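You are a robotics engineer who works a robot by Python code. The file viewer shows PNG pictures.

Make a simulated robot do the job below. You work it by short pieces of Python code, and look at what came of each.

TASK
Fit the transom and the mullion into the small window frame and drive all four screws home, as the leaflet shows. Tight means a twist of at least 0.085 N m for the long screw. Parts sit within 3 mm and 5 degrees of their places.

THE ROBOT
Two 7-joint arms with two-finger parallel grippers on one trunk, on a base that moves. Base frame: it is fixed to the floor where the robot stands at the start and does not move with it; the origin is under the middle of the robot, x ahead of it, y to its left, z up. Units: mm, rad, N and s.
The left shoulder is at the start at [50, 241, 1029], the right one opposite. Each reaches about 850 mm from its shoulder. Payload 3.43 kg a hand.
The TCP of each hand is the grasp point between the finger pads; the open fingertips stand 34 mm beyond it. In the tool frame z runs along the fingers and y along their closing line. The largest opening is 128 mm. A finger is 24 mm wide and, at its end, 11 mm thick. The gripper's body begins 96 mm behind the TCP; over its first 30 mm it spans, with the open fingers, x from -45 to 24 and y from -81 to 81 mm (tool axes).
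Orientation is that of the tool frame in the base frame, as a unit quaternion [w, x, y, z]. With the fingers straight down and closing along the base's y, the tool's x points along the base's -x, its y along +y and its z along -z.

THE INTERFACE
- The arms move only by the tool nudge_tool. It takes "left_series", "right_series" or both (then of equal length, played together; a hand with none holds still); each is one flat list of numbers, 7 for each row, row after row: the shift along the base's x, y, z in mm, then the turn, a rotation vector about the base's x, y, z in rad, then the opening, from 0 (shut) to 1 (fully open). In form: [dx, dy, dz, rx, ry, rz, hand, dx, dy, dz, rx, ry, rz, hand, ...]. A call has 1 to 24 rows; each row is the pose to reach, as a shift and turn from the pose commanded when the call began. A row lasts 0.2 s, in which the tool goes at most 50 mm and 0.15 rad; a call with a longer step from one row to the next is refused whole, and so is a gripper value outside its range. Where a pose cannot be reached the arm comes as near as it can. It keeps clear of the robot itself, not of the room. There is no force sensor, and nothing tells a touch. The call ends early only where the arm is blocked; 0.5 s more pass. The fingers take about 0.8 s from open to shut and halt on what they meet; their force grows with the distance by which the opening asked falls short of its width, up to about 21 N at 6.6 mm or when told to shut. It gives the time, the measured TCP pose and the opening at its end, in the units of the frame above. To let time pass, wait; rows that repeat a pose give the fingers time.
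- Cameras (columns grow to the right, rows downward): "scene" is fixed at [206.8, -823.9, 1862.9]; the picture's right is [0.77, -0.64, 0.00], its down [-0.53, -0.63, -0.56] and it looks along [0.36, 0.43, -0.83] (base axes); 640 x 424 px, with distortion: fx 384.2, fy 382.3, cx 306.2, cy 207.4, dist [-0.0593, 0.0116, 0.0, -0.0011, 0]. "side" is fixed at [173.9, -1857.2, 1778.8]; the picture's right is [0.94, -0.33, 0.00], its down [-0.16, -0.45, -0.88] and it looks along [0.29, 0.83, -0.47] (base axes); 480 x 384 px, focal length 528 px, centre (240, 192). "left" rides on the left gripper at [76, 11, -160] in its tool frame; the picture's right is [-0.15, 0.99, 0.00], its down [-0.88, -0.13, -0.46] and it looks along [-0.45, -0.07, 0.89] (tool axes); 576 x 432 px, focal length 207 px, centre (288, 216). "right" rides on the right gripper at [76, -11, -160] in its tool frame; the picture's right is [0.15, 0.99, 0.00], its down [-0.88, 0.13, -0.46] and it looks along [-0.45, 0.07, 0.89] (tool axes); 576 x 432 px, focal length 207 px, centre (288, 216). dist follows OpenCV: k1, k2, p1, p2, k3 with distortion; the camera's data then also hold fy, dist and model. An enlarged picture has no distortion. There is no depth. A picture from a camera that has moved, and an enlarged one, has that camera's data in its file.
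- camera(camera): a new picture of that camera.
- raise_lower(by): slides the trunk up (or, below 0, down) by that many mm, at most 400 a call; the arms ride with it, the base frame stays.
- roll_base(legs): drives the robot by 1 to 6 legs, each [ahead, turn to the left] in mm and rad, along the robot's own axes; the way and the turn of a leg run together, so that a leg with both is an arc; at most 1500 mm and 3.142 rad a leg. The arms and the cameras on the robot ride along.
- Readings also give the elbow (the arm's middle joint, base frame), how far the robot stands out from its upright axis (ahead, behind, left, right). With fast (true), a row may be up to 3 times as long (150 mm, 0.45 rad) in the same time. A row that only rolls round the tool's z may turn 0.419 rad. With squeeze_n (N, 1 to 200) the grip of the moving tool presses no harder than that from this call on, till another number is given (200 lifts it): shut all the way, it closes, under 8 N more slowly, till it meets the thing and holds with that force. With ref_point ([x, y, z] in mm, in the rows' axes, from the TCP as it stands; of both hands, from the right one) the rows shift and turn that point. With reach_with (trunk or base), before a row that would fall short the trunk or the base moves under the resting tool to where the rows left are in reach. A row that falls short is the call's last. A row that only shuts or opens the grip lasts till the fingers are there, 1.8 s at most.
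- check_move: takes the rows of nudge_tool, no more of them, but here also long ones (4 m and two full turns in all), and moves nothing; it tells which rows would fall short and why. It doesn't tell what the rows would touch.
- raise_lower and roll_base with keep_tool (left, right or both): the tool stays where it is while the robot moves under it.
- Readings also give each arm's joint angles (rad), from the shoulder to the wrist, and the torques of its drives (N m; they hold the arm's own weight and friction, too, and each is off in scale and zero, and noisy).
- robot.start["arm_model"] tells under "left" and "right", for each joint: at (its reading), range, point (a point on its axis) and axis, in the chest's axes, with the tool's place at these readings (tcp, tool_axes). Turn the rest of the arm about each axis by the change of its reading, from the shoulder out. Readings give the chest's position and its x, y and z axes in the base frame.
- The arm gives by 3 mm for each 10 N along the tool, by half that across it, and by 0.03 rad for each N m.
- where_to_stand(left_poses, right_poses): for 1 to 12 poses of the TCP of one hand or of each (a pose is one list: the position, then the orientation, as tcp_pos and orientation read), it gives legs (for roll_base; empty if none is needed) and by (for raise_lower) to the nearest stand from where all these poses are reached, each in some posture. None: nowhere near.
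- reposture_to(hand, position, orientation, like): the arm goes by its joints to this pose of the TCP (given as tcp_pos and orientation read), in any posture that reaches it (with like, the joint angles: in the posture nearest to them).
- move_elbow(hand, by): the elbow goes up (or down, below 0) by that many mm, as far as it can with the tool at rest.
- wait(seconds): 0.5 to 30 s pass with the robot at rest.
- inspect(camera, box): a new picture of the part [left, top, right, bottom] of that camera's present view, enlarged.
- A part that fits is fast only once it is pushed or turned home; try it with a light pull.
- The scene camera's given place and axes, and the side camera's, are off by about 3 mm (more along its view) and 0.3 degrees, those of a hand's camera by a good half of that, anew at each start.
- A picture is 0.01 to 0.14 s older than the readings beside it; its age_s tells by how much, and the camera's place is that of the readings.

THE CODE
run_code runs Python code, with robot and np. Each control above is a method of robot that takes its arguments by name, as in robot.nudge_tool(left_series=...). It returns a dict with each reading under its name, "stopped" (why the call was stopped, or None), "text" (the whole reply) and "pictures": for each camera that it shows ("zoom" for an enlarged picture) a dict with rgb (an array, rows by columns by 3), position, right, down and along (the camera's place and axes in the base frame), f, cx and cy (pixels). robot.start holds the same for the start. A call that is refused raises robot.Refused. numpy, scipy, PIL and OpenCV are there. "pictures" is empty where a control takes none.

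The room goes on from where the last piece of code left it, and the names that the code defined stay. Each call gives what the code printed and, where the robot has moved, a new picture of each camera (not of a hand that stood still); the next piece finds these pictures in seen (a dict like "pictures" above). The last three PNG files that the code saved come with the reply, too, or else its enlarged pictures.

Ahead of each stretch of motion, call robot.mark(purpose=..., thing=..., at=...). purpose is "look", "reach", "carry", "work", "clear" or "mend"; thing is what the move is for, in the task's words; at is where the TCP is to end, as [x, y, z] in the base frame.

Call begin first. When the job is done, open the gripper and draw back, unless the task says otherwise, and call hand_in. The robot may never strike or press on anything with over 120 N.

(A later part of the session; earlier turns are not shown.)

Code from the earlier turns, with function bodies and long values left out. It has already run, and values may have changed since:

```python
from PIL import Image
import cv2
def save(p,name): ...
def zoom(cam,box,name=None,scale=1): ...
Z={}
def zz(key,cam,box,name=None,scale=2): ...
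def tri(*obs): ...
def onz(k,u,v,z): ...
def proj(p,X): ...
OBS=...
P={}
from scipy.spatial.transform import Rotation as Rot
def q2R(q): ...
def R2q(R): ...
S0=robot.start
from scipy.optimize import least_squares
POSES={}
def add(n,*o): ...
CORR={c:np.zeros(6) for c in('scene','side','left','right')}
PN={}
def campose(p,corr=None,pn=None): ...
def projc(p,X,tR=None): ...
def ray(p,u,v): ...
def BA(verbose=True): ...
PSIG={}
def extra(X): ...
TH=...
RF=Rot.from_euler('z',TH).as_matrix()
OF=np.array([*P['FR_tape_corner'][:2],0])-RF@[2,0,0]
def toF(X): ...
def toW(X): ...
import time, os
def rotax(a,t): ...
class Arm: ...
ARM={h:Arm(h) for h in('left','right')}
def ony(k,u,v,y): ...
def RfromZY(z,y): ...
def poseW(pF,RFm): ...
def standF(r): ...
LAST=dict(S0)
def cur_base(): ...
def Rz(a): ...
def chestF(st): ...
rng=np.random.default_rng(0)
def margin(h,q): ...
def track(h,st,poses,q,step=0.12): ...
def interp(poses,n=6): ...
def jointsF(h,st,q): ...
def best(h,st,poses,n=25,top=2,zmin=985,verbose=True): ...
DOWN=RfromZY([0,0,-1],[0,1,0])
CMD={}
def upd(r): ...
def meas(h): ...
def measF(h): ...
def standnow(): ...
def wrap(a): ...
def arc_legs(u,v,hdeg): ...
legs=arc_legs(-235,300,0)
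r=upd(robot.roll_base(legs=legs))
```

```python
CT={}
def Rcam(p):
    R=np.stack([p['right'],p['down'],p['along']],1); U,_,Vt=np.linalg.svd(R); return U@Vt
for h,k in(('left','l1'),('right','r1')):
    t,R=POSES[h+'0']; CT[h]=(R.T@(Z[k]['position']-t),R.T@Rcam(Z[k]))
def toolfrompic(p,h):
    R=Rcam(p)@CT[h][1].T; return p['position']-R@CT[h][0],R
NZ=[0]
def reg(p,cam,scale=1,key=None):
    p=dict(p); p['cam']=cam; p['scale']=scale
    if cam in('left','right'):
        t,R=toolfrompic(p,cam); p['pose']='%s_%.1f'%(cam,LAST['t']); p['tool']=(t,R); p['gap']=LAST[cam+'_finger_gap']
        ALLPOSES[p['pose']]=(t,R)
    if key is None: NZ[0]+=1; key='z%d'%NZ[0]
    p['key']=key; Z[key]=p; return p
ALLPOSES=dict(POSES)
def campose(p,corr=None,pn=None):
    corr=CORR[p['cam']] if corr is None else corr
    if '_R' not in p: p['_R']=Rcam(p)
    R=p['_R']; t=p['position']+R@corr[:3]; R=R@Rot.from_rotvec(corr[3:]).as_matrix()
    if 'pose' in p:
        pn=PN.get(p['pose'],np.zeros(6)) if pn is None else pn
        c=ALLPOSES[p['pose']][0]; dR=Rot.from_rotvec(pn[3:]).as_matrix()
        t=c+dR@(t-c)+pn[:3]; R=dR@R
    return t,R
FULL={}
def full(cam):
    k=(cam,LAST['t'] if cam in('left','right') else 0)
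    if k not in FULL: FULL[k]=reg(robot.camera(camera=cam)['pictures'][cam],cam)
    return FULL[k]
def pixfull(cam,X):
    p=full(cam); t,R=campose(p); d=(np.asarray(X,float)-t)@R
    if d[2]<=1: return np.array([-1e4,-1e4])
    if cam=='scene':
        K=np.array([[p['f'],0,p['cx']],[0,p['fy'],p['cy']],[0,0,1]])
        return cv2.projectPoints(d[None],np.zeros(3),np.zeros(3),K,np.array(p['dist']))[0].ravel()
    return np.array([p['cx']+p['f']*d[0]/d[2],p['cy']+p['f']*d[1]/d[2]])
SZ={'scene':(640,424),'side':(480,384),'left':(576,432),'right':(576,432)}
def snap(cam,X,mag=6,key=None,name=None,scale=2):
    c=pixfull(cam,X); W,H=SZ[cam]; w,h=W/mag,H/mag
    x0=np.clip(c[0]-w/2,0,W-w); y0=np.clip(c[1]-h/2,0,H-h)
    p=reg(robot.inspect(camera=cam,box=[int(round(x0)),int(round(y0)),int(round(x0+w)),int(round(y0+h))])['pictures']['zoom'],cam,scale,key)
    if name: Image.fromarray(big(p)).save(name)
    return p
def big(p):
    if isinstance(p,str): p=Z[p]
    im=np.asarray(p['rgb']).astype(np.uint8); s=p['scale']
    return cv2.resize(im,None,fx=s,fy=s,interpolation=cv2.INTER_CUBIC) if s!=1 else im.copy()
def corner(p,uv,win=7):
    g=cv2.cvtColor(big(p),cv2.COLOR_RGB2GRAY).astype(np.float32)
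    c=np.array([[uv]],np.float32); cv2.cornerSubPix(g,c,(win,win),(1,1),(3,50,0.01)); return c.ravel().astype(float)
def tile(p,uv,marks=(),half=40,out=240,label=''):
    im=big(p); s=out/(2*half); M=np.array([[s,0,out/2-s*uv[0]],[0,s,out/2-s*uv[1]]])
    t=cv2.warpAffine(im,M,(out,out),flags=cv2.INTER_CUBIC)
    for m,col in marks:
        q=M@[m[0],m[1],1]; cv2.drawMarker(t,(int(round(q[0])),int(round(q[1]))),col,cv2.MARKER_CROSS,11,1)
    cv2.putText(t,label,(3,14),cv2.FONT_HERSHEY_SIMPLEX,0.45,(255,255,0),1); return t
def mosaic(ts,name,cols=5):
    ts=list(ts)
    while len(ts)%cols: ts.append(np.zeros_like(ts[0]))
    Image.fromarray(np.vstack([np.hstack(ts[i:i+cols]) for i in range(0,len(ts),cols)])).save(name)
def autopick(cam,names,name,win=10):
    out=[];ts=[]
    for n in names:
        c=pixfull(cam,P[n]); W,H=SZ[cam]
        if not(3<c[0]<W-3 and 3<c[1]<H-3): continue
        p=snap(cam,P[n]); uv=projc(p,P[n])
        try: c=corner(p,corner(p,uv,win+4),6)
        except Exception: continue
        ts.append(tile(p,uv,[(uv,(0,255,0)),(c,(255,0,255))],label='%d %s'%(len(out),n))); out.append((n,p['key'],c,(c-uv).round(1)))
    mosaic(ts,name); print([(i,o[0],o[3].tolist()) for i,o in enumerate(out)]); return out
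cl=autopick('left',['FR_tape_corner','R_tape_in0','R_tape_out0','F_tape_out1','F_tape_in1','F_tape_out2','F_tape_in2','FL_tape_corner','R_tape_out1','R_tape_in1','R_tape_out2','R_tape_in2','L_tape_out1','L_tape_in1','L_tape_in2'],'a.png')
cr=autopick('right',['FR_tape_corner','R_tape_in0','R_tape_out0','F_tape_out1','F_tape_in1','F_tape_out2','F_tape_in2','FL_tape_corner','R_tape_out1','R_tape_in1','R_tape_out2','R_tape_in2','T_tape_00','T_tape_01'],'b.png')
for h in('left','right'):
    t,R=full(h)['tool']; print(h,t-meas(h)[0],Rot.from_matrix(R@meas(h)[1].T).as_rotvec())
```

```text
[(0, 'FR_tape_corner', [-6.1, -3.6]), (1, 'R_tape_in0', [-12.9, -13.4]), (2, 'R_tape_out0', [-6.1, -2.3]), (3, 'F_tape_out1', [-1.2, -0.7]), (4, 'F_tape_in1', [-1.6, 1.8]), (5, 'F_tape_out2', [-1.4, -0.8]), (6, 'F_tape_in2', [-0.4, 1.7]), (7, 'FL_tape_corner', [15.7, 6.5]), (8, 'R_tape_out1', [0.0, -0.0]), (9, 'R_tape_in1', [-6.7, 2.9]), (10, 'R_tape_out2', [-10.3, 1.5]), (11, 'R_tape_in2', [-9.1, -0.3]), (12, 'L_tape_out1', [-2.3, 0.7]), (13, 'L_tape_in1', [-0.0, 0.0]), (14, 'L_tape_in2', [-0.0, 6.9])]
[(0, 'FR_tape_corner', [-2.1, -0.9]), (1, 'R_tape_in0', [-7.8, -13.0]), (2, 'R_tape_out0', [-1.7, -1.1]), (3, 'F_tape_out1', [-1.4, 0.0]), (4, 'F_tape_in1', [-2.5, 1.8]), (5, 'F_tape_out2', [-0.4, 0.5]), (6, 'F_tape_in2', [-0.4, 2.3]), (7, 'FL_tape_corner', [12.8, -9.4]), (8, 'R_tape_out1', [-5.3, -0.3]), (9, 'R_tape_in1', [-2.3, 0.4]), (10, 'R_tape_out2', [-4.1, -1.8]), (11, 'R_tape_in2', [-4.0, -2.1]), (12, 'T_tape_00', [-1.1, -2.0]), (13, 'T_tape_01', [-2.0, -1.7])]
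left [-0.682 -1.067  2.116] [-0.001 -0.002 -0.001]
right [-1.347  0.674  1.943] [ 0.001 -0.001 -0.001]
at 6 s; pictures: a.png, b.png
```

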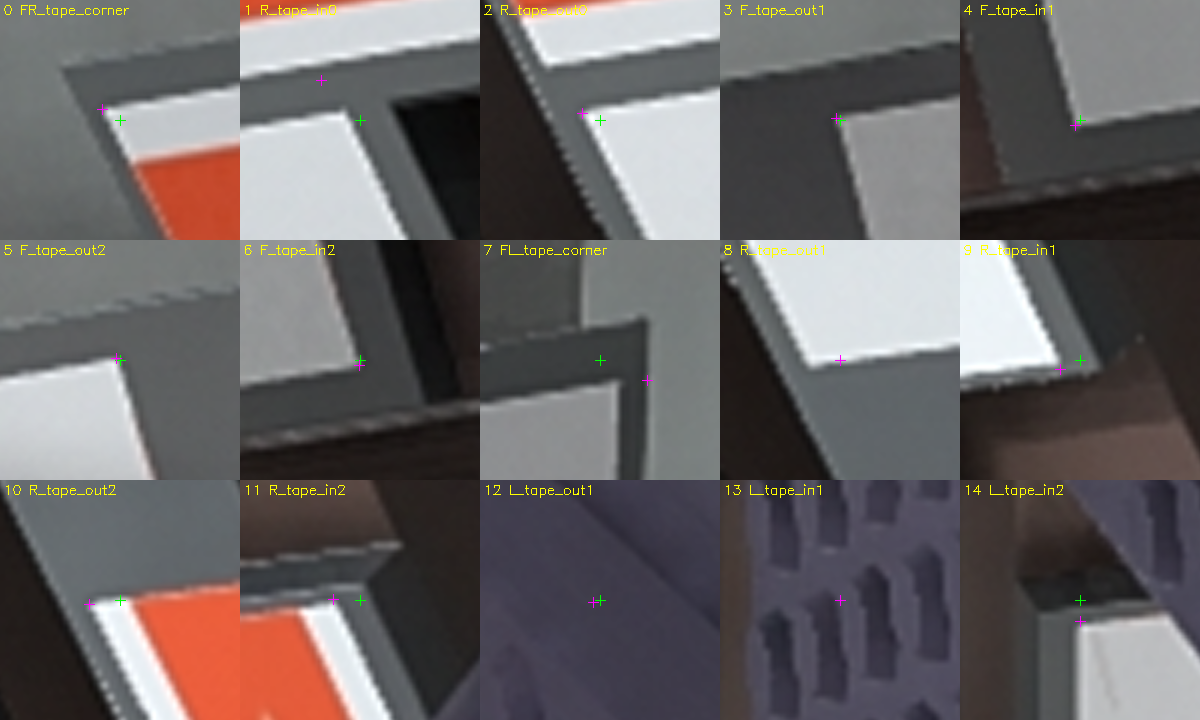

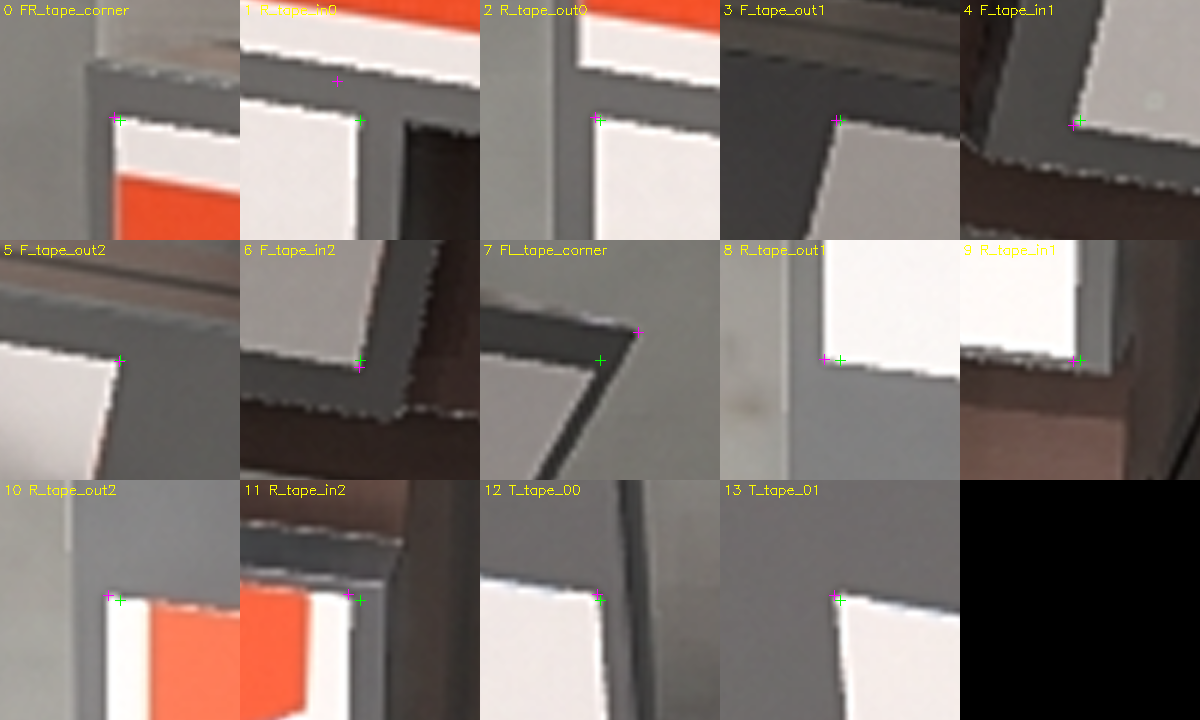

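```python
def accept(c,ok=(),man={}):
    for i,(n,k,uv,d) in enumerate(c):
        if i in man: w=corner(Z[k],projc(Z[k],P[n])+np.array(man[i]),4); w0=projc(Z[k],P[n])+np.array(man[i]); w=w if np.linalg.norm(w-w0)<2 else w0
        elif i in ok: w=uv
        else: continue
        OBS[n].append((k,float(w[0]),float(w[1])))
        if 'pose' in Z[k]: POSES[Z[k]['pose']]=ALLPOSES[Z[k]['pose']]
accept(cl,[0,2,3,4,5,6,9,10,14],{1:(-4.7,-3.3),7:(6.7,7),8:(-10.7,2.3),11:(-8.7,1)})
accept(cr,[0,2,3,4,5,6,8,9,10,11,12,13],{1:(-1,-1),7:(-1.7,3.7)})
for q in POSES: PSIG[q]=[1.0,1.0,1.0,.0015,.0015,.0015]
sol=BA()
def refit_frame():
    global TH,RF,OF
    a=P['BR_tape_corner']-P['FR_tape_corner']; b=P['FL_tape_corner']-P['FR_tape_corner']; a2=P['BL_tape_corner']-P['FL_tape_corner']; b2=P['BL_tape_corner']-P['BR_tape_corner']
    TH=np.mean([np.arctan2(a[1],a[0]),np.arctan2(a2[1],a2[0]),np.arctan2(b[1],b[0])-np.pi/2,np.arctan2(b2[1],b2[0])-np.pi/2])
    RF=Rot.from_euler('z',TH).as_matrix(); OF=np.array([*P['FR_tape_corner'][:2],0])-RF@[2,0,0]
refit_frame(); print(TH,OF)
for n in OBS: print(n,toF(P[n]).round(1),end='; ')
pl=snap('left',toW([290,455,792]),3,'Lsd','a.png')
pl=snap('left',toW([70,807,825]),6,'Lblock','b.png')
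pl=snap('left',toW([300,850,900]),2,'Lleaf','c.png')
```

```text
tool lf1 [ 0.02 -0.1 ]
  tool lf1 [0.02 0.06]
  tool lf2 [-0.07 -0.02]
  tool lf2 [0.04 0.05]
  tool rf [ 0.05 -0.02]
  tool rf [-0.02 -0.03]
  tool rf [-0.04  0.08]
  tool rf [ 0.04 -0.03]
cost 32.06805657330831 fg [-0.314  0.503 -0.128]
scene [-2.406  1.027 -3.752] [ 0.29   0.086 -0.289]
side [0.441 2.121 1.312] [-0.139 -0.012 -0.073]
left [0.2   0.645 2.911] [-0.015  0.101  0.041]
right [1.488 0.269 1.508] [-0.05   0.054  0.013]
left0 [0.076 0.129 1.055] [ 0.017 -0.032 -0.068]
right0 [0.039 0.041 0.11 ] [-0.004 -0.009 -0.03 ]
left_5.5 [ 0.178 -0.25  -0.931] [0.012 0.03  0.074]
right_5.5 [-0.029  0.119 -0.005] [ 0.004 -0.001  0.039]
-0.2691132940123022 [ 406.197 -461.049    0.   ]
FR_tape_corner [  2.    0.  909.7]; R_tape_in0 [ 39.   35.  909.6]; R_tape_out0 [ 39.    1.  909.7]; F_red [  5.2  54.3 909.7]; R_tape_out1 [257.    1.2 909.7]; R_tape_in1 [257.4  34.9 909.7]; R_tape_out2 [301.    1.  909.7]; R_tape_in2 [301.   34.9 909.7]; R_hole [278.8  -2.2 894. ]; R_tape_out3 [599.5   1.5 909.7]; R_tape_in3 [599.4  35.  909.7]; BR_tape_corner [636.4   0.3 909.7]; BL_tape_corner [637.  616.5 909.7]; B_blue_a [606.3 411.5 909.7]; B_blue_b [632.8 411.  909.7]; FL_tape_corner [  2.1 616.2 909.7]; L_tape_out1 [257.7 615.1 909.7]; L_tape_in1 [257.  580.9 909.7]; L_tape_out2 [301.4 615.4 909.7]; L_tape_in2 [300.9 581.2 909.7]; L_hole_in [279.6 579.7 893.2]; F_tape_out1 [  2.1 274.1 909.7]; F_tape_in1 [ 36.  274.1 909.7]; F_tape_out2 [  2.  224.1 909.7]; F_tape_in2 [ 35.9 224.1 909.7]; screw_a [ 49.  827.9 836.4]; screw_b [ 89.1 828.4 835.9]; sd_tip [392.6 454.8 785.1]; sd_black [377.1 454.3 786.3]; sd_neck [291.5 454.1 792.3]; T_tape_00 [  -3.7 -103.7  835. ]; T_tape_01 [  -3.6 -127.7  835.1]; T_c00 [ -13.  -102.2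  835.1]; T_c01 [ -13.1 -141.9  834.5]; T_tape_10 [ 556.9 -103.9  835. ]; T_tape_11 [ 556.7 -127.4  835. ]; T_c10 [ 565.5 -102.2  834.3]; T_c11 [ 565.9 -141.   834.7]; T_hole [ 336.4 -141.1  819.2]; T_notch0 [ 316.7 -128.7  834.3]; T_notch1 [ 356.8 -129.1  834.9]; M_c0 [ 623.5 1004.   834.4]; M_c1 [662.5 999.6 834.3]; M_tape0 [626.5 997.5 834.2]; M_tape1 [659.  995.9 833.2]; blockBR_bot [581.3 -13.5 780.2]; blockFR_bot [ 58.8 -14.7 780.5]; F_hole [ -1.1 248.2 893.8]; screw_c [ 48.8 788.  835.9]; leaf_TL [ 261.9 1089.9 1044.1]; leaf_TR [ 438.9  706.4 1044.8]; leaf_BL [ 126.4 1032.5  779.8]; table_FL [ -40.1 1104.3  780.4]; table_BL [ 740.  1112.6  776.2]; table2_FR [  40.8 1167.9  813.4];
at 6 s; pictures: a.png, b.png, c.png
```

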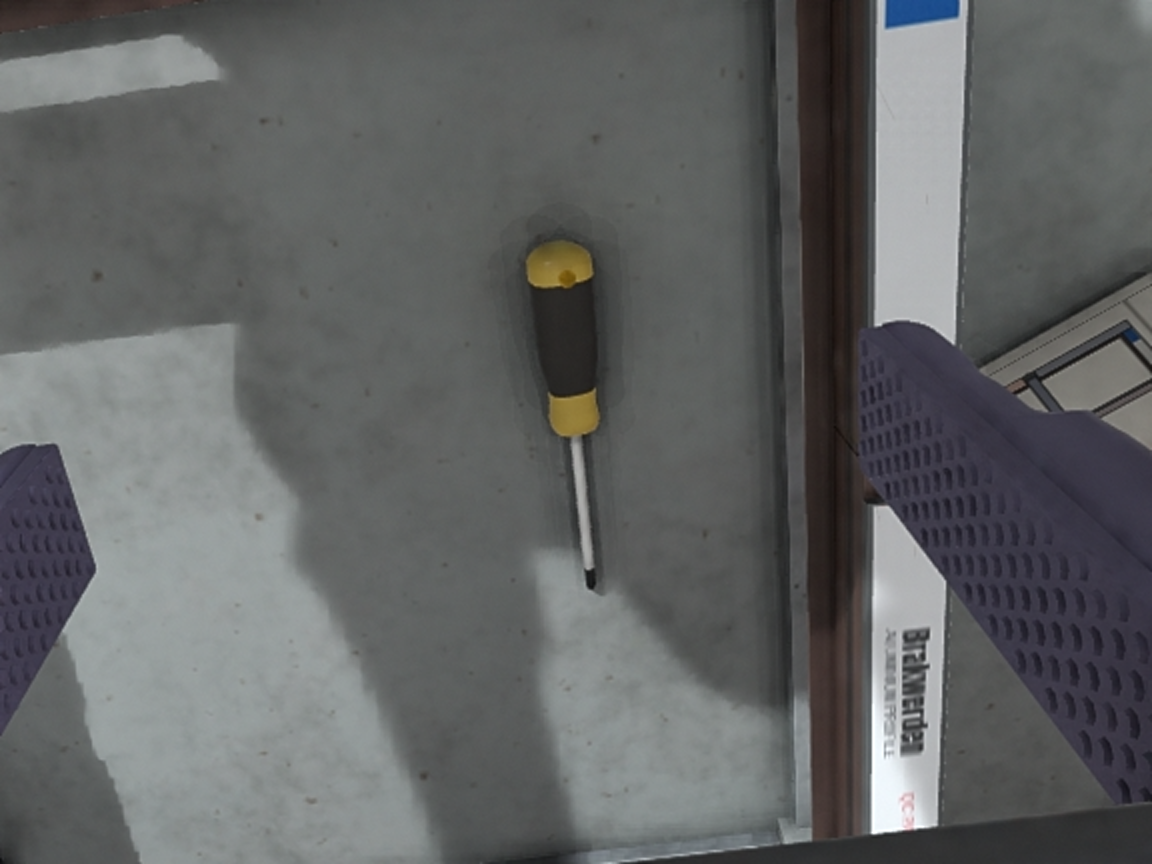

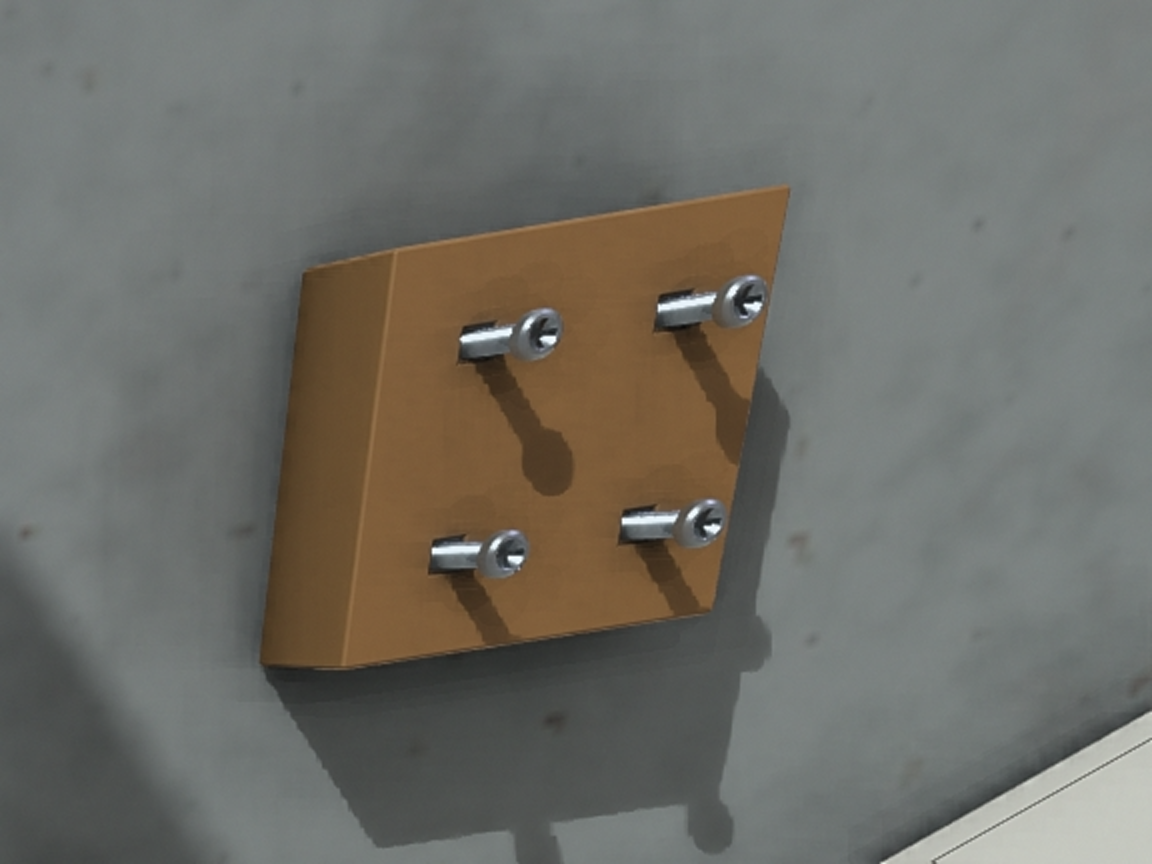

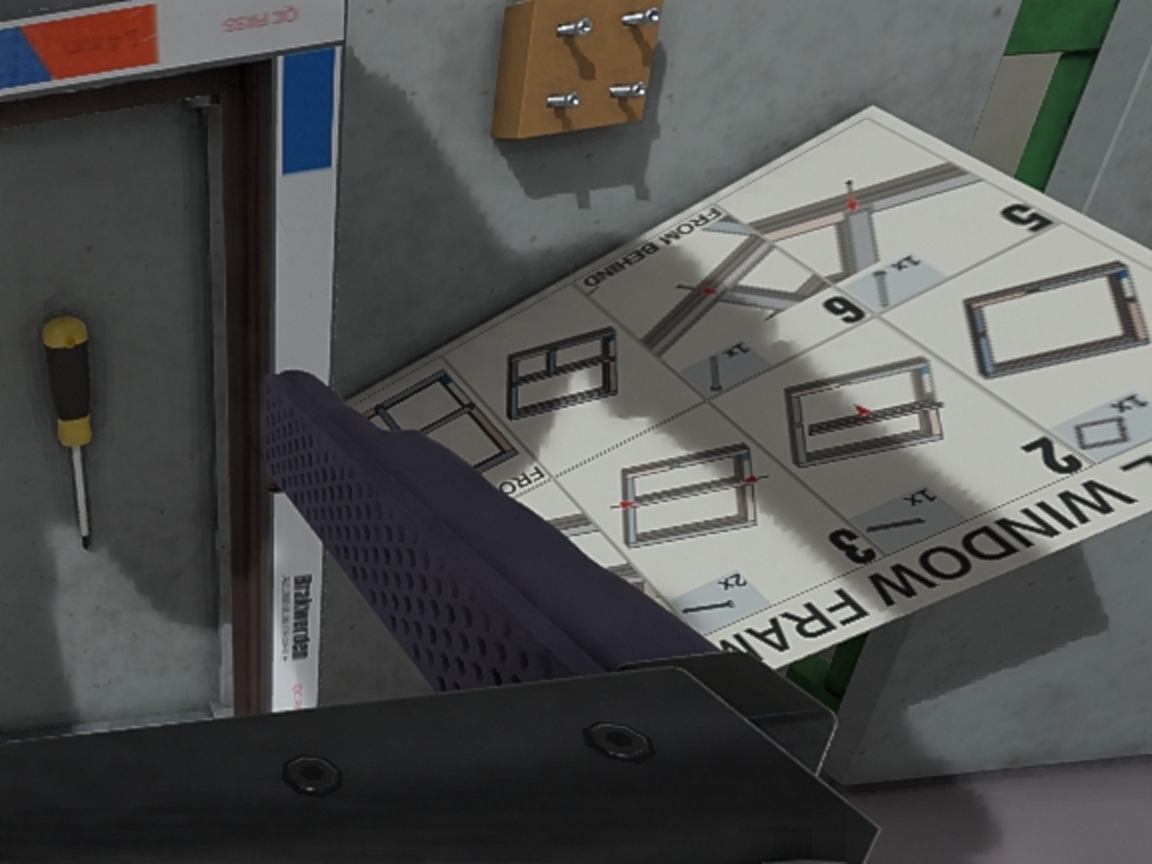

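```python
st=standnow()
RT0=Rz(np.pi)@DOWN
q0=np.array(LAST['right_joint angles'])
for nm,R0,like in(('pi',RT0,[1.57,1.03,-1.8,1.36,-1.52,1.34,0.32]),('0',DOWN,[1.57,1.03,-1.8,1.36,-1.52,1.34,-2.8])):
    q1=track('right',st,[([276,-122,980],R0)],like)[0][0]; print(q1)
    c,Rc=chestF(st)
    for s in np.linspace(0,1,9):
        q=q0*(1-s)+q1*s; t,R,pts,_=ARM['right'].fk(q,True); print((Rc@t+c).round(0),(Rc@R[:,2]).round(2),(Rc@pts[3]+c).round(0))
def rows_to(h,pF,RFm,g,frm=None):
    p0,R0=meas(h) if frm is None else frm
    return [*map(float,toW(pF)-p0),*map(float,Rot.from_matrix(RF@RFm@R0.T).as_rotvec()),g]
r=robot.check_move(right_series=rows_to('right',[276,-122,980],DOWN,0.6)+rows_to('right',[276,-122,822],DOWN,0.6)+rows_to('right',[276,-122,990],DOWN,0.6)+rows_to('right',[279,308,990],Rz(-np.pi/2)@DOWN,0.6)+rows_to('right',[279,308,897],Rz(-np.pi/2)@DOWN,0.6)); print(r['text'])
```

```text
[ 1.859  1.032 -1.716  1.351 -1.45   1.703  0.319]
[  36.  156. 1243.] [-0.  0. -1.] [ -99.  -95. 1383.]
[  77.   48. 1271.] [ 0.17  0.1  -0.98] [-164. -147. 1359.]
[  89.  -66. 1266.] [ 0.29  0.19 -0.94] [-210. -190. 1310.]
[  95. -154. 1217.] [ 0.35  0.29 -0.89] [-228. -224. 1248.]
[ 116. -197. 1142.] [ 0.33  0.39 -0.86] [-214. -244. 1186.]
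[ 155. -193. 1065.] [ 0.25  0.45 -0.86] [-173. -251. 1141.]
[ 199. -161. 1008.] [ 0.13  0.43 -0.89] [-116. -244. 1122.]
[ 240. -128.  977.] [ 0.03  0.28 -0.96] [ -58. -225. 1134.]
[ 276. -122.  980.] [ 0.  0. -1.] [ -12. -196. 1174.]
[ 1.858  1.032 -1.715  1.351 -1.45   1.703 -2.822]
[  36.  156. 1243.] [-0.  0. -1.] [ -99.  -95. 1383.]
[  77.   48. 1271.] [ 0.17  0.1  -0.98] [-164. -147. 1359.]
[  89.  -66. 1266.] [ 0.29  0.19 -0.94] [-210. -190. 1310.]
[  95. -154. 1217.] [ 0.35  0.29 -0.89] [-228. -224. 1248.]
[ 116. -197. 1142.] [ 0.33  0.38 -0.86] [-214. -244. 1186.]
[ 155. -193. 1065.] [ 0.25  0.45 -0.86] [-173. -251. 1141.]
[ 199. -161. 1008.] [ 0.13  0.43 -0.89] [-116. -244. 1122.]
[ 240. -128.  977.] [ 0.03  0.28 -0.96] [ -58. -225. 1134.]
[ 276. -122.  980.] [ 0.  0. -1.] [ -12. -196. 1174.]
right hand would fall short: row 4, 5 (row 4: joint 1, 2 at its end (1 is at the shoulder); short by 183.0 mm and 0.663 rad; another posture of the arm reaches the last pose; with reach_with the robot looks for a place from which the rows are in reach)
at 6 s; pictures: scene, side
```

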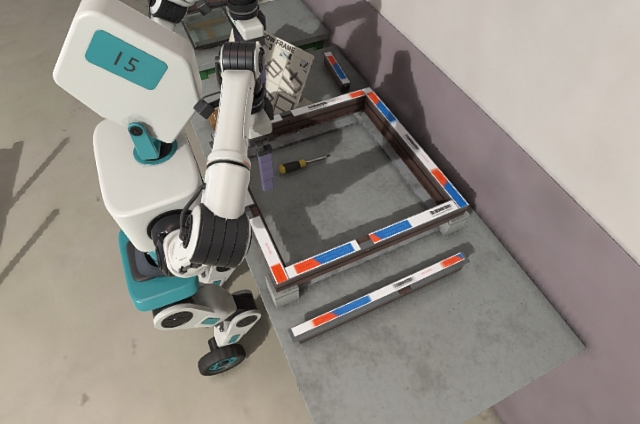

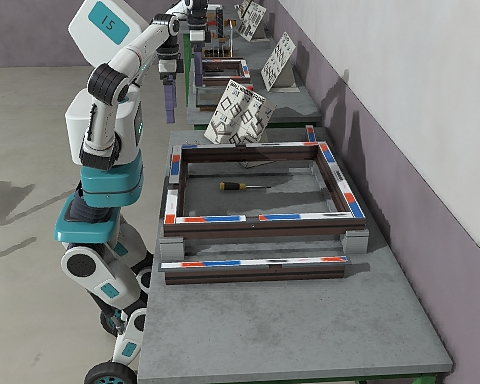

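```python
def W3(pF): return [float(a) for a in toW(pF)]
def repost(h,pF,RFm,like):
    r=upd(robot.reposture_to(hand=h,position=W3(pF),orientation=R2q(RF@RFm),like=[float(a) for a in like]))
    CMD[h]=(toW(pF),RF@RFm); return r
LOG=[]
def show(h):
    p,R=measF(h); s='%s t=%.1f pos %s gap %.1f q %s elbow %s'%(h,LAST['t'],p.round(1),LAST[h+'_finger_gap'],np.round(LAST[h+'_joint angles'],2),toF(LAST[h+'_elbow']).round(0))
    if h in CMD:
        s+=' | meas-cmd %s %s'%(((meas(h)[0]-CMD[h][0])@RF).round(1),(Rot.from_matrix(meas(h)[1]@CMD[h][1].T).as_rotvec()@RF).round(3))
    print(s,'tq',LAST[h+'_joint torques'],'chest',LAST['chest position'])
robot.mark(purpose='reach',thing='transom',at=W3([276.3,-121.9,822]))
r=repost('right',[276.3,-121.9,960],DOWN,[1.75,1.03,-1.7,1.35,-1.48,1.65,-2.82]); print(r['text'][:200]); show('right')
```

```text
t: 10.7
left_tcp_pos: [633.6, -90.0, 1273.2]
left_orientation: [0.0, 0.133, 0.991, 0.0]
left_finger_gap: 127.9
left_joint angles: [2.534, 0.391, -1.669, 1.312, 2.412, -2.028, 1.082]
left_joint torques
right t=10.7 pos [ 276.8 -120.6  960.8] gap 128.0 q [ 1.77  1.04 -1.64  1.36 -1.49  1.7  -2.82] elbow [ -10. -198. 1158.] | meas-cmd [0.5 1.3 0.8] [ 0.002  0.    -0.002] tq [12.11, -1.71, 6.85, -0.76, 0.0, -0.13, -0.13] chest [262.0, -109.5, 1123.0]
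at 11 s; pictures: scene, right, side
```

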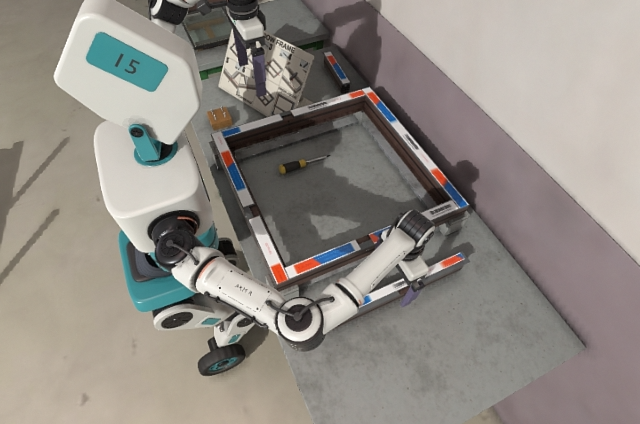

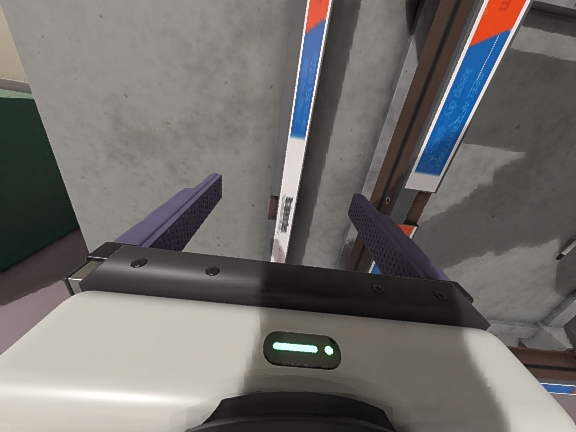

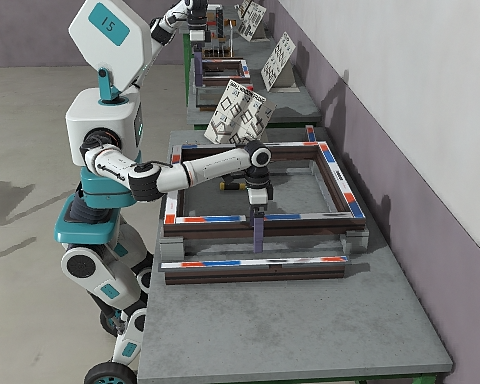

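```python
from scipy.ndimage import map_coordinates, gaussian_filter
ZT=909.7
TAPES=[(39,257.1,1.05,34.95),(301,599.5,1.05,34.95),(2.05,35.95,0.1,224.1),(2.05,35.95,274.1,616.2),(39,257.1,581.2,615.1),(301,599.5,581.2,615.1),(602.6,636.5,0.1,616.2)]
def tape_samples(tapes=None,z=None):
    S=[]
    for T_ in (TAPES if tapes is None else tapes):
        u0,u1,v0,v1=T_[:4]; zt=T_[4] if len(T_)>4 else ZT
        for v,s in((v0,-1),(v1,1)):
            for u in np.arange(u0+2,u1-1.9,3.0): S.append((u,v,zt,0,s,0))
        for u,s in((u0,-1),(u1,1)):
            for v in np.arange(v0+2,v1-1.9,2.0 if v1-v0<50 else 3.0): S.append((u,v,zt,s,0,0))
    return np.array(S,float)
def edge_meas(p,Xw,Nw,tR,rng_mm):
    if '_g' not in p: p['_g']=gaussian_filter(np.asarray(p['rgb']).astype(np.float32).min(2),0.6); p['_mx']=gaussian_filter(np.asarray(p['rgb']).astype(np.float32).max(2),0.6)
    g=p['_g']; H,W=g.shape; s=p['scale']
    dep=(Xw-tR[0])@tR[1][:,2]
    uv=(projc(p,Xw,tR)+0.5)/s-0.5
    ok=(dep>30)&(uv[:,0]>8)&(uv[:,0]<W-9)&(uv[:,1]>8)&(uv[:,1]<H-9); out=[]
    for i in np.where(ok)[0]:
        Tn=np.cross(Nw[i],[0,0,1.]); a=(projc(p,np.array([Xw[i]+Nw[i],Xw[i]+Tn]),tR)+0.5)/s-0.5-uv[i]
        t=a[1]/np.linalg.norm(a[1]); n=np.array([-t[1],t[0]]); k=n@a[0]
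        if k<0: n=-n;k=-k
        if k<0.9: continue
        L=rng_mm*k+3; ss=np.arange(-L,L,0.25)
        pts=uv[i][None,None]+ss[:,None,None]*n+np.array([-1.5,0,1.5])[None,:,None]*t
        pr=map_coordinates(g,[pts[...,1],pts[...,0]],order=1,mode='nearest').mean(1)
        d=pr[:-6]-pr[6:]; j=int(np.argmax(d))+3
        if j<8 or j>len(pr)-9: continue
        hi,lo=pr[j-8],pr[j+8]
        if hi<95 or hi<1.45*lo or hi-lo<45: continue
        q=uv[i]+ss[j-8]*n; mx=map_coordinates(p['_mx'],[[q[1]],[q[0]]],order=1)[0]
        if mx>1.22*hi: continue
        seg=pr[j-8:j+9]; e=ss[j-8]+0.25*(np.clip((seg-lo)/(hi-lo),0,1).sum()-0.5)
        out.append((i,uv[i]+e*n,n,k))
    return out
def finger_mask(p,Xw,tR):
    # True where the hand's own body or fingers hide the point
    if 'tool' not in p: return np.zeros(len(Xw),bool)
    t,R=p['tool']; c=(tR[0]-t)@R; X=(Xw-t)@R; g=p['gap']/2; hid=np.zeros(len(Xw),bool)
    for lo,hi in(([-14,g-1,-96],[14,g+22,36]),([-14,-g-22,-96],[14,-g+1,36]),([-46,-90,-135],[26,90,-94])):
        d=X-c; 
        with np.errstate(all='ignore'): t0=(np.array(lo)-c)/d; t1=(np.array(hi)-c)/d
        a=np.minimum(t0,t1).max(1); b=np.maximum(t0,t1).min(1); hid|=(a<b)&(a<1)&(b>0)
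    return hid
KEYPTS=[(20,18),(257,18),(301,18),(600,18),(20,224),(20,274),(20,598),(257,598),(301,598),(600,598),(150,18),(150,598),(450,18),(450,598),(20,110),(20,440),(620,300)]
def pnp(h,extra_tapes=(),keys=None,mag=4,name=None,verbose=True,pics=None):
    f=full(h); ps=[] if pics is None else list(pics); S=tape_samples(list(TAPES)+list(extra_tapes)); Xw=toW(S[:,:3]); Nw=S[:,3:]@RF.T
    if pics is None:
      cs=[]
      for kp in (KEYPTS if keys is None else keys):
        X=toW([kp[0],kp[1],kp[2] if len(kp)>2 else ZT]); c=pixfull(h,X)
        if -10<c[0]<586 and -10<c[1]<442 and not finger_mask(f,np.array([X+[12,0,0],X+[-12,0,0],X+[0,12,0],X+[0,-12,0]]),campose(f)).all() and all(np.abs(c-c2).max()>130/mag for c2 in cs):
            ps.append(snap(h,X,mag)); cs.append(c)
    pn=PN.get(f['pose'],np.zeros(6)).copy(); sig=np.array([1.2,1.2,1.2,.002,.002,.002])
    for rm in(3.5,1.5,0.8):
        M=[]
        for p in ps:
            tR=campose(p,pn=pn); vis=~finger_mask(p,Xw,tR); idx=np.where(vis)[0]
            o=edge_meas(p,Xw[idx],Nw[idx],tR,rm)
            if o: M.append((p,Xw[idx[[a[0] for a in o]]],np.array([a[1] for a in o]),np.array([a[2] for a in o])))
        if not M: print('pnp: no edges'); return None
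        N=sum(len(m[1]) for m in M); sg=0.35*max(1,np.sqrt(N/40))
        def res(x):
            r=[(((projc(p,X,campose(p,pn=x))+0.5)/p['scale']-0.5-uv)*n).sum(1) for p,X,uv,n in M]
            r=np.concatenate(r); c=0.5 if rm<1 else 1.0
            return np.concatenate([np.sign(r)*c*np.sqrt(np.log1p((r/c)**2))/sg,x/sig])
        sol=least_squares(res,pn,x_scale=sig); pn=sol.x
    PN[f['pose']]=pn; cov=np.linalg.inv(sol.jac.T@sol.jac); t,R=truetool(h)
    if verbose:
        print('pnp',h,'N',N,'med',np.median(np.abs(sol.fun[:-6])*sg).round(2),'pn',pn[:3].round(2),pn[3:].round(4),'sd',np.sqrt(np.diag(cov))[:3].round(2),np.sqrt(np.diag(cov))[3:].round(4))
        print('   true',toF(t).round(2),'true-meas',((t-meas(h)[0])@RF).round(2),(Rot.from_matrix(R@meas(h)[1].T).as_rotvec()@RF).round(4),*(('true-cmd',((t-CMD[h][0])@RF).round(2),(Rot.from_matrix(R@CMD[h][1].T).as_rotvec()@RF).round(4)) if h in CMD else ()))
    if name:
        ims=[]
        for p,X,uv,n in M:
            im=np.asarray(p['rgb']).astype(np.uint8).copy()
            for q in uv: cv2.circle(im,(int(round(q[0])),int(round(q[1]))),1,(0,255,0),-1)
            ims.append(cv2.resize(im,(432,324)))
        mosaic(ims,name,3)
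    return pn
def truetool(h):
    f=full(h); t,R=f['tool']; pn=PN.get(f['pose'],np.zeros(6)); return t+pn[:3],Rot.from_rotvec(pn[3:]).as_matrix()@R
t0=time.time(); pnp('right',name='a.png'); print(time.time()-t0); pnp('left',name='b.png')
snap('right',toW([279,-2,894]),5,'Rnotch','c.png')
```

```text
pnp right N 133 med 0.04 pn [ 0.71  0.52 -0.56] [-0.001 -0.001  0.   ] sd [0.27 0.14 0.53] [0.002 0.001 0.001]
   true [ 277.2  -121.51  960.14] true-meas [ 0.37 -0.92 -0.66] [ 0.001 -0.002  0.002] true-cmd [0.9  0.39 0.14] [ 0.003 -0.001  0.   ]
4.082674980163574
pnp left N 1669 med 0.26 pn [-0.07 -0.04 -0.92] [-0.     0.     0.002] sd [0.44 0.47 0.26] [0.001 0.001 0.   ]
   true [ 120.24  416.88 1274.44] true-meas [-0.33 -1.28  1.24] [-0.001 -0.001  0.001]
at 11 s; pictures: a.png, b.png, c.png
```

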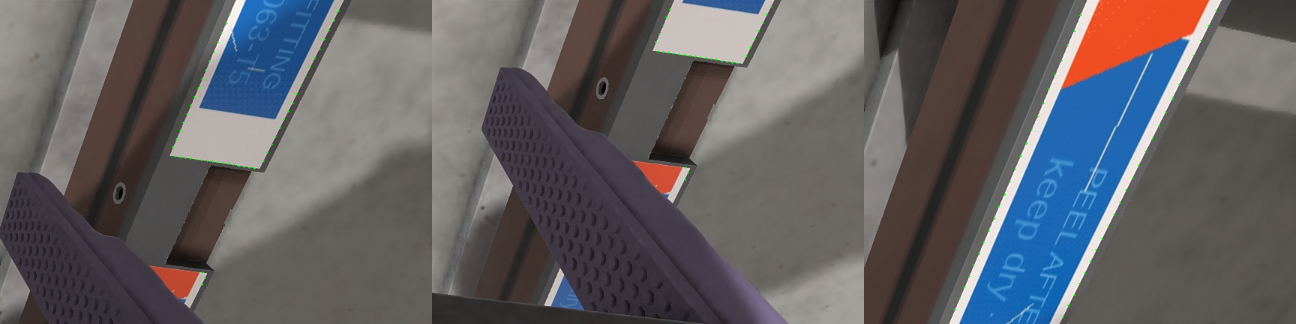

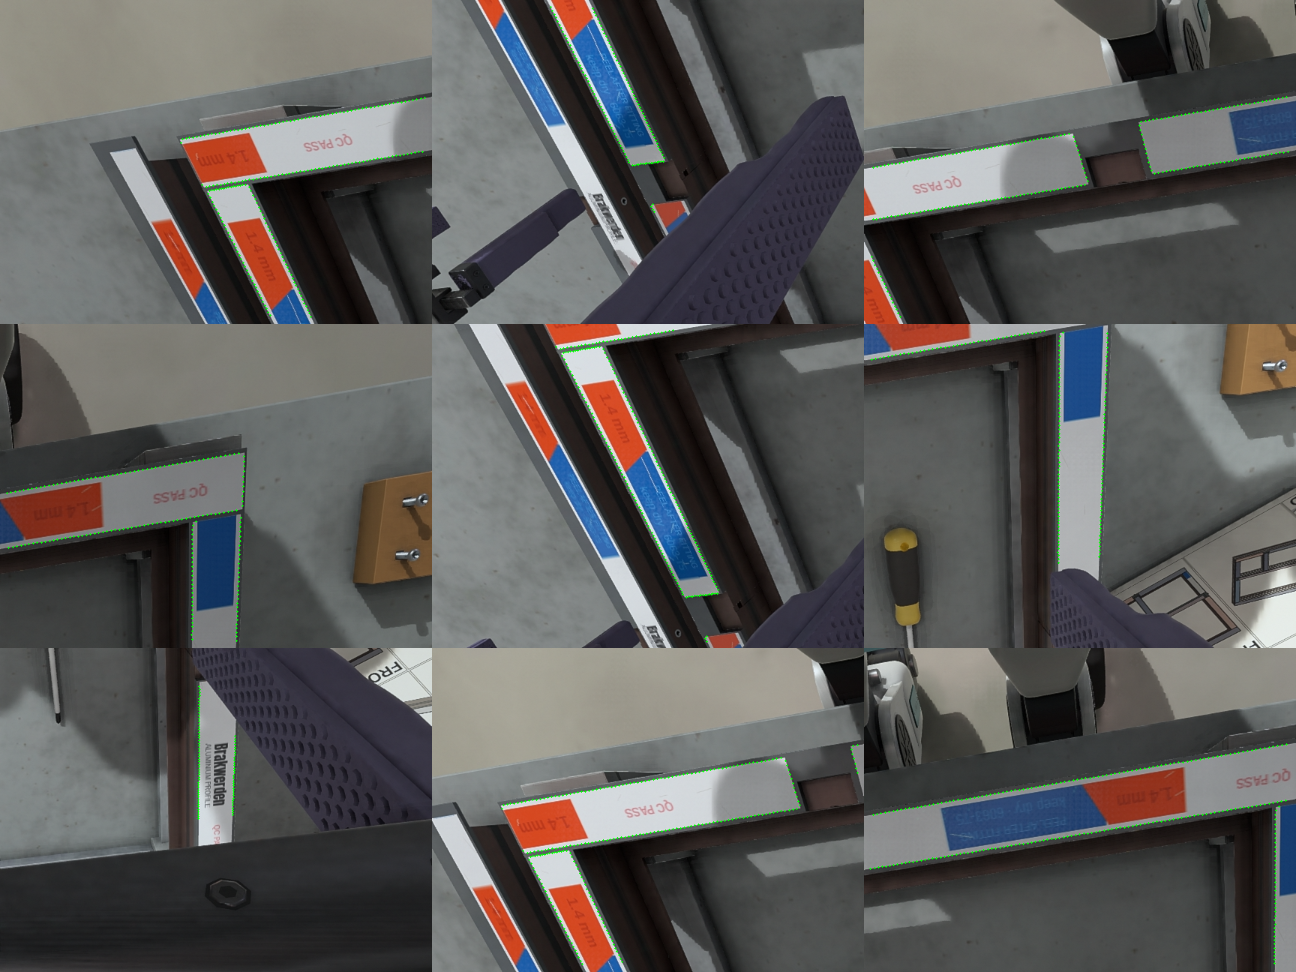

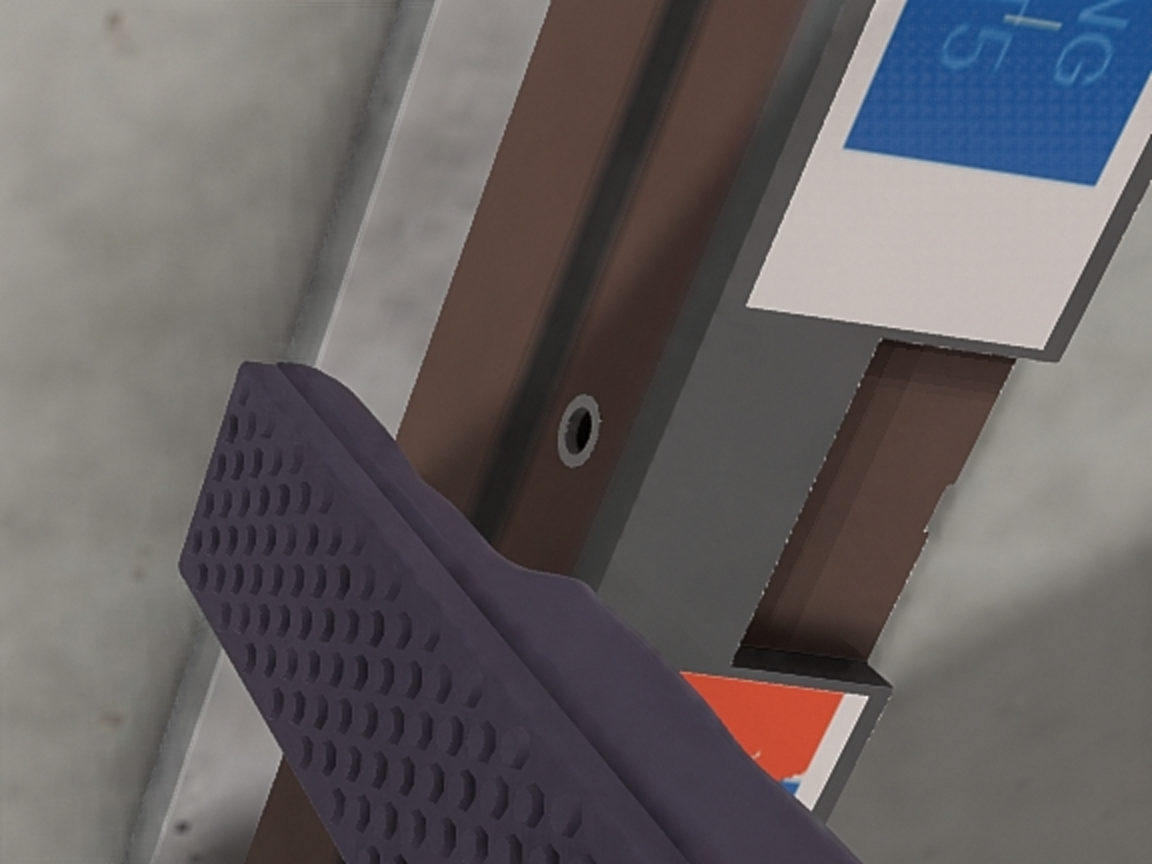

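```python
def onplaneF(k,u,v,ax,val):
    o,d=ray(k,u,v); o=toF(o); d=d@RF; return (o+d*(val-o[ax])/d[ax]).round(2)
for uv in((879,340),(733,665),(891,688),(1058,361),(747,306),(1043,349)): print(uv,onplaneF('Rnotch',*uv,2,909.5))
print('hole',onplaneF('Rnotch',579,431,1,-1.3),onplaneF('Rnotch',586,395,1,-1.3),onplaneF('Rnotch',573,467,1,-1.3),onplaneF('Rnotch',583,412,1,-1.3),onplaneF('Rnotch',576,451,1,-1.3))
print('notch depth',onplaneF('Rnotch',868,660,0,299.5))
print('front notch',[onplaneF('r3',*uv,2,909.5) for uv in((361,354),(565,424),(329,431),(533,498))])
print('transom side',[onplaneF('d1',*uv,1,-141.8) for uv in((219,616),(219,623),(275,623),(282,712),(291,729))],[onplaneF('d3',*uv,1,-141.8) for uv in((580,629),(579,637),(523,644),(514,736),(504,752))])
print('transom inner side',[onplaneF('r2',*uv,1,-101.9) for uv in((354,115),(364,109),(364,190),(516,140))])
print('transom top', [onplaneF('r2',*uv,2,834.8) for uv in((157,41),(354,115))])
print('T hole',onplaneF('d2',656,604,1,-141.8),onplaneF('d2',648,597,1,-141.8),onplaneF('d2',664,611,1,-141.8))
print('frame lip',onplaneF('d5',500,316,1,564),onplaneF('d5',500,294,1,579.2),onplaneF('d2',460,317,1,-1))
```

```text
(879, 340) [258.69  17.11 909.5 ]
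(733, 665) [299.32  17.55 909.5 ]
(891, 688) [299.59  37.24 909.5 ]
(1058, 361) [258.16  37.44 909.5 ]
(747, 306) [257.1    1.42 909.5 ]
(1043, 349) [257.09  35.17 909.5 ]
hole [279.33  -1.3  892.66] [275.29  -1.3  891.18] [283.31  -1.3  894.36] [277.17  -1.3  891.94] [281.51  -1.3  893.67]
notch depth [299.5   38.39 902.63]
front notch [array([ 18.16, 227.68, 909.5 ]), array([ 18.09, 268.61, 909.5 ]), array([ 38.15, 227.18, 909.5 ]), array([ 37.7 , 268.59, 909.5 ])]
transom side [array([ -12.65, -141.8 ,  834.59]), array([ -12.88, -141.8 ,  831.45]), array([   7.31, -141.8 ,  830.5 ]), array([   7.17, -141.8 ,  789.88]), array([   9.95, -141.8 ,  781.86])] [array([ 565.44, -141.8 ,  835.12]), array([ 565.44, -141.8 ,  831.67]), array([ 545.68, -141.8 ,  829.55]), array([ 546.34, -141.8 ,  789.25]), array([ 543.39, -141.8 ,  782.29])]
transom inner side [array([ -12.61, -101.9 ,  834.4 ]), array([ -13.34, -101.9 ,  831.64]), array([   6.98, -101.9 ,  830.9 ]), array([   7.61, -101.9 ,  783.71])]
transom top [array([ -12.99, -141.39,  834.8 ]), array([ -12.85, -101.61,  834.8 ])]
T hole [ 336.32 -141.8   819.71] [ 333.4  -141.8   822.88] [ 339.25 -141.8   816.54]
frame lip [159.56 564.   848.73] [159.9  579.2  852.04] [279.05  -1.   849.64]
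at 11 s; pictures: none, as the robot has not moved
```

```python
GRIP={'left':1.0,'right':1.0}
CMD['left']=(np.array([633.6,-90.0,1273.0]),meas('left')[1])
def cmdF(h): return toF(CMD[h][0]),RF.T@CMD[h][1]
def rv(R): return Rot.from_matrix(R).as_rotvec()
def rR(v): return Rot.from_rotvec(v).as_matrix()
def plan(h,wps,vmax=45,wmax=0.135,blend=0.35,start=None,n=None,rollmax=None):
    """wps: list of (pF,RF,grip). Returns rows as (pF,R,grip), corners rounded, eased at both ends."""
    p0,R0=cmdF(h) if start is None else start[:2]
    K=[(np.array(p0,float),R0,GRIP[h] if start is None else start[2])]+[(np.array(p,float),R,g) for p,R,g in wps]
    seg=[]
    for a,b in zip(K[:-1],K[1:]):
        w=rv(b[1]@a[1].T); seg.append((b[0]-a[0],w,b[2]-a[2],max(np.linalg.norm(b[0]-a[0])/vmax,np.linalg.norm(w)/wmax,1e-3)))
    L=np.array([s[3] for s in seg]); C=np.concatenate([[0],np.cumsum(L)]); bl=[0]+[blend*min(L[i],L[i+1]) for i in range(len(L)-1)]+[0]
    def ramp(x,b): return max(x,0) if abs(x)>=b else (x+b)**2/(4*b)
    def at(s):
        p=K[0][0].copy(); R=K[0][1]; g=K[0][2]
        for i,(dp,w,dg,l) in enumerate(seg):
            f=(ramp(s-C[i],bl[i])-ramp(s-C[i+1],bl[i+1]))/l; p=p+f*dp; R=rR(f*w)@R; g+=f*dg
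        return p,R,float(np.clip(g,0,1))
    T=C[-1]; N=n or int(np.ceil(T+ (1.5 if T>1.5 else 0.5)))
    ta=min(max(N-T,0.01),N/2); v=T/(N-ta)
    def S(t): return v*t*t/(2*ta) if t<ta else (T-v*(N-t)**2/(2*ta) if t>N-ta else v*(t-ta/2))
    return [at(S(i)) for i in range(1,N+1)]
def series(h,rows):
    p0,R0=CMD[h]; out=[]
    for p,R,g in rows: out+=[*map(float,toW(p)-p0),*map(float,rv(RF@R@R0.T)),float(g)]
    return out
def play(left=None,right=None,**kw):
    A={h:list(r) for h,r in(('left',left),('right',right)) if r}
    N=max(len(r) for r in A.values())
    for h in A: A[h]+=[A[h][-1]]*(N-len(A[h]))
    nch=int(np.ceil(N/24)); ch=int(np.ceil(N/nch))
    for i in range(0,N,ch):
        r=upd(robot.nudge_tool(**{h+'_series':series(h,A[h][i:i+ch]) for h in A},**kw))
        for h in A:
            p,R,g=A[h][i:i+ch][-1]; CMD[h]=(toW(p),RF@R); GRIP[h]=g
        head=r['text'].split('t: ')[0].strip()
        if head: print('NOTE',head)
        if r.get('stopped'): print(r['text'][:400]); return r
    return r
def check(h,rows,k=24):
    idx=np.unique(np.linspace(0,len(rows)-1,min(k,len(rows))).round().astype(int))
    t=robot.check_move(**{h+'_series':series(h,[rows[i] for i in idx])})['text']; print('check',h,t); return t
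def hold(h,g,n=1):
    p,R=cmdF(h); return [(p,R,g)]*n
PT=np.array([275.6,-122.1,822])
rows=plan('right',[(PT+[0,0,40],DOWN,0.5),(PT,DOWN,0.5)],vmax=35)
rows+=[(PT,DOWN,0.0)]
r=play(right=rows); print(r['text'][:80]); show('right')
pnp('right')
```

```text
t: 13.6
left_tcp_pos: [633.6, -89.8, 1273.1]
left_orientation: [0.0, 0.133, 0.99
right t=13.6 pos [ 276.7 -122.4  821.8] gap 39.9 q [ 1.51  1.05 -1.69  1.37 -1.57  1.4  -2.82] elbow [  -9. -197. 1109.] | meas-cmd [ 1.1 -0.3 -0.2] [0.002 0.002 0.   ] tq [12.64, 0.55, 6.43, -0.13, -0.21, -0.09, 0.01] chest [261.9, -109.5, 1122.9]
pnp: no edges
at 14 s; pictures: scene, right, side
```

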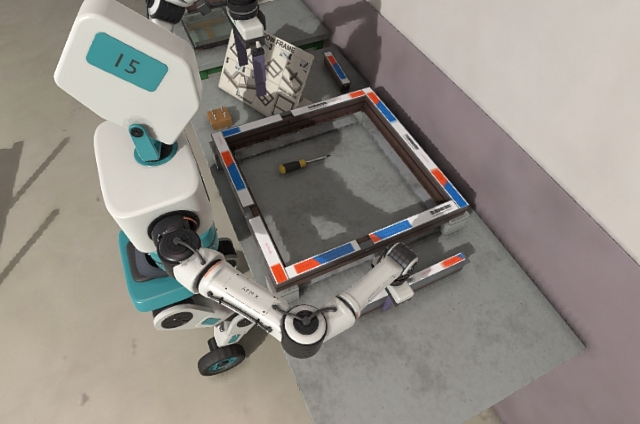

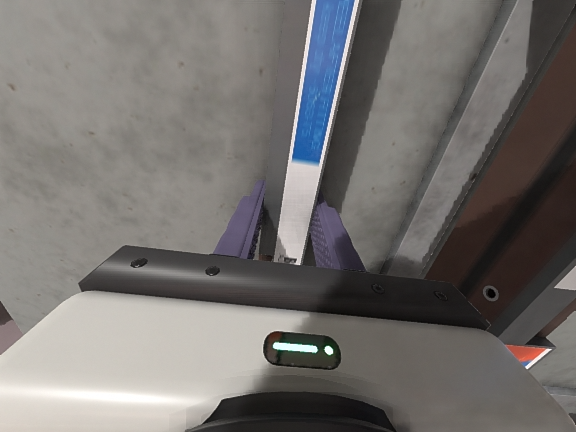

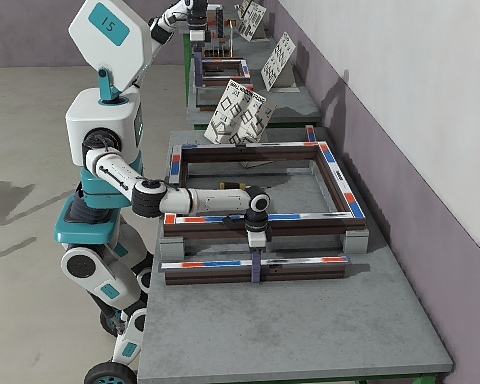

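```python
def Ry(a): return rotax(np.array([0,1.,0]),a)
def Rx(a): return rotax(np.array([1.,0,0]),a)
RT=Rz(-np.pi/2)@DOWN
rowsR=plan('right',[(PT+[0,0,170],DOWN,0),([279.1,308.1+0.5,992],RT,0),([279.1,308.1+0.5,957],RT,0)],vmax=38,wmax=0.12,blend=0.25)
rowsL=plan('left',[([60,730,1080],Ry(-np.radians(25))@DOWN,0.25)],n=len(rowsR)-4)
print(len(rowsR)); t1=check('right',rowsR); t2=check('left',rowsL)
lo=[]
for p,R,g in rowsR:
    for s in(-290,290):
        e=p+R[:,0]*s; lo.append((round(e[0]),round(e[1]),round(p[2]-42)))
print(lo[::2]); print(lo[1::2])
```

```text
20
check right every row is in reach
check left every row is in reach
[(566, -122, 793), (566, -122, 827), (566, -122, 865), (566, -122, 903), (566, -122, 935), (564, -124, 949), (560, -125, 950), (550, -126, 950), (537, -125, 950), (521, -122, 950), (500, -117, 950), (477, -110, 950), (451, -99, 950), (422, -85, 950), (391, -68, 950), (358, -47, 950), (325, -21, 950), (290, 8, 950), (279, 19, 928), (279, 19, 915)]
[(-14, -122, 793), (-14, -122, 827), (-14, -122, 865), (-14, -122, 903), (-14, -110, 935), (-13, -68, 949), (-7, -3, 950), (2, 64, 950), (16, 129, 950), (33, 192, 950), (54, 253, 950), (78, 311, 950), (105, 366, 950), (134, 418, 950), (166, 467, 950), (199, 511, 950), (233, 551, 950), (268, 588, 950), (279, 599, 928), (279, 599, 915)]
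at 14 s; pictures: scene, side
```

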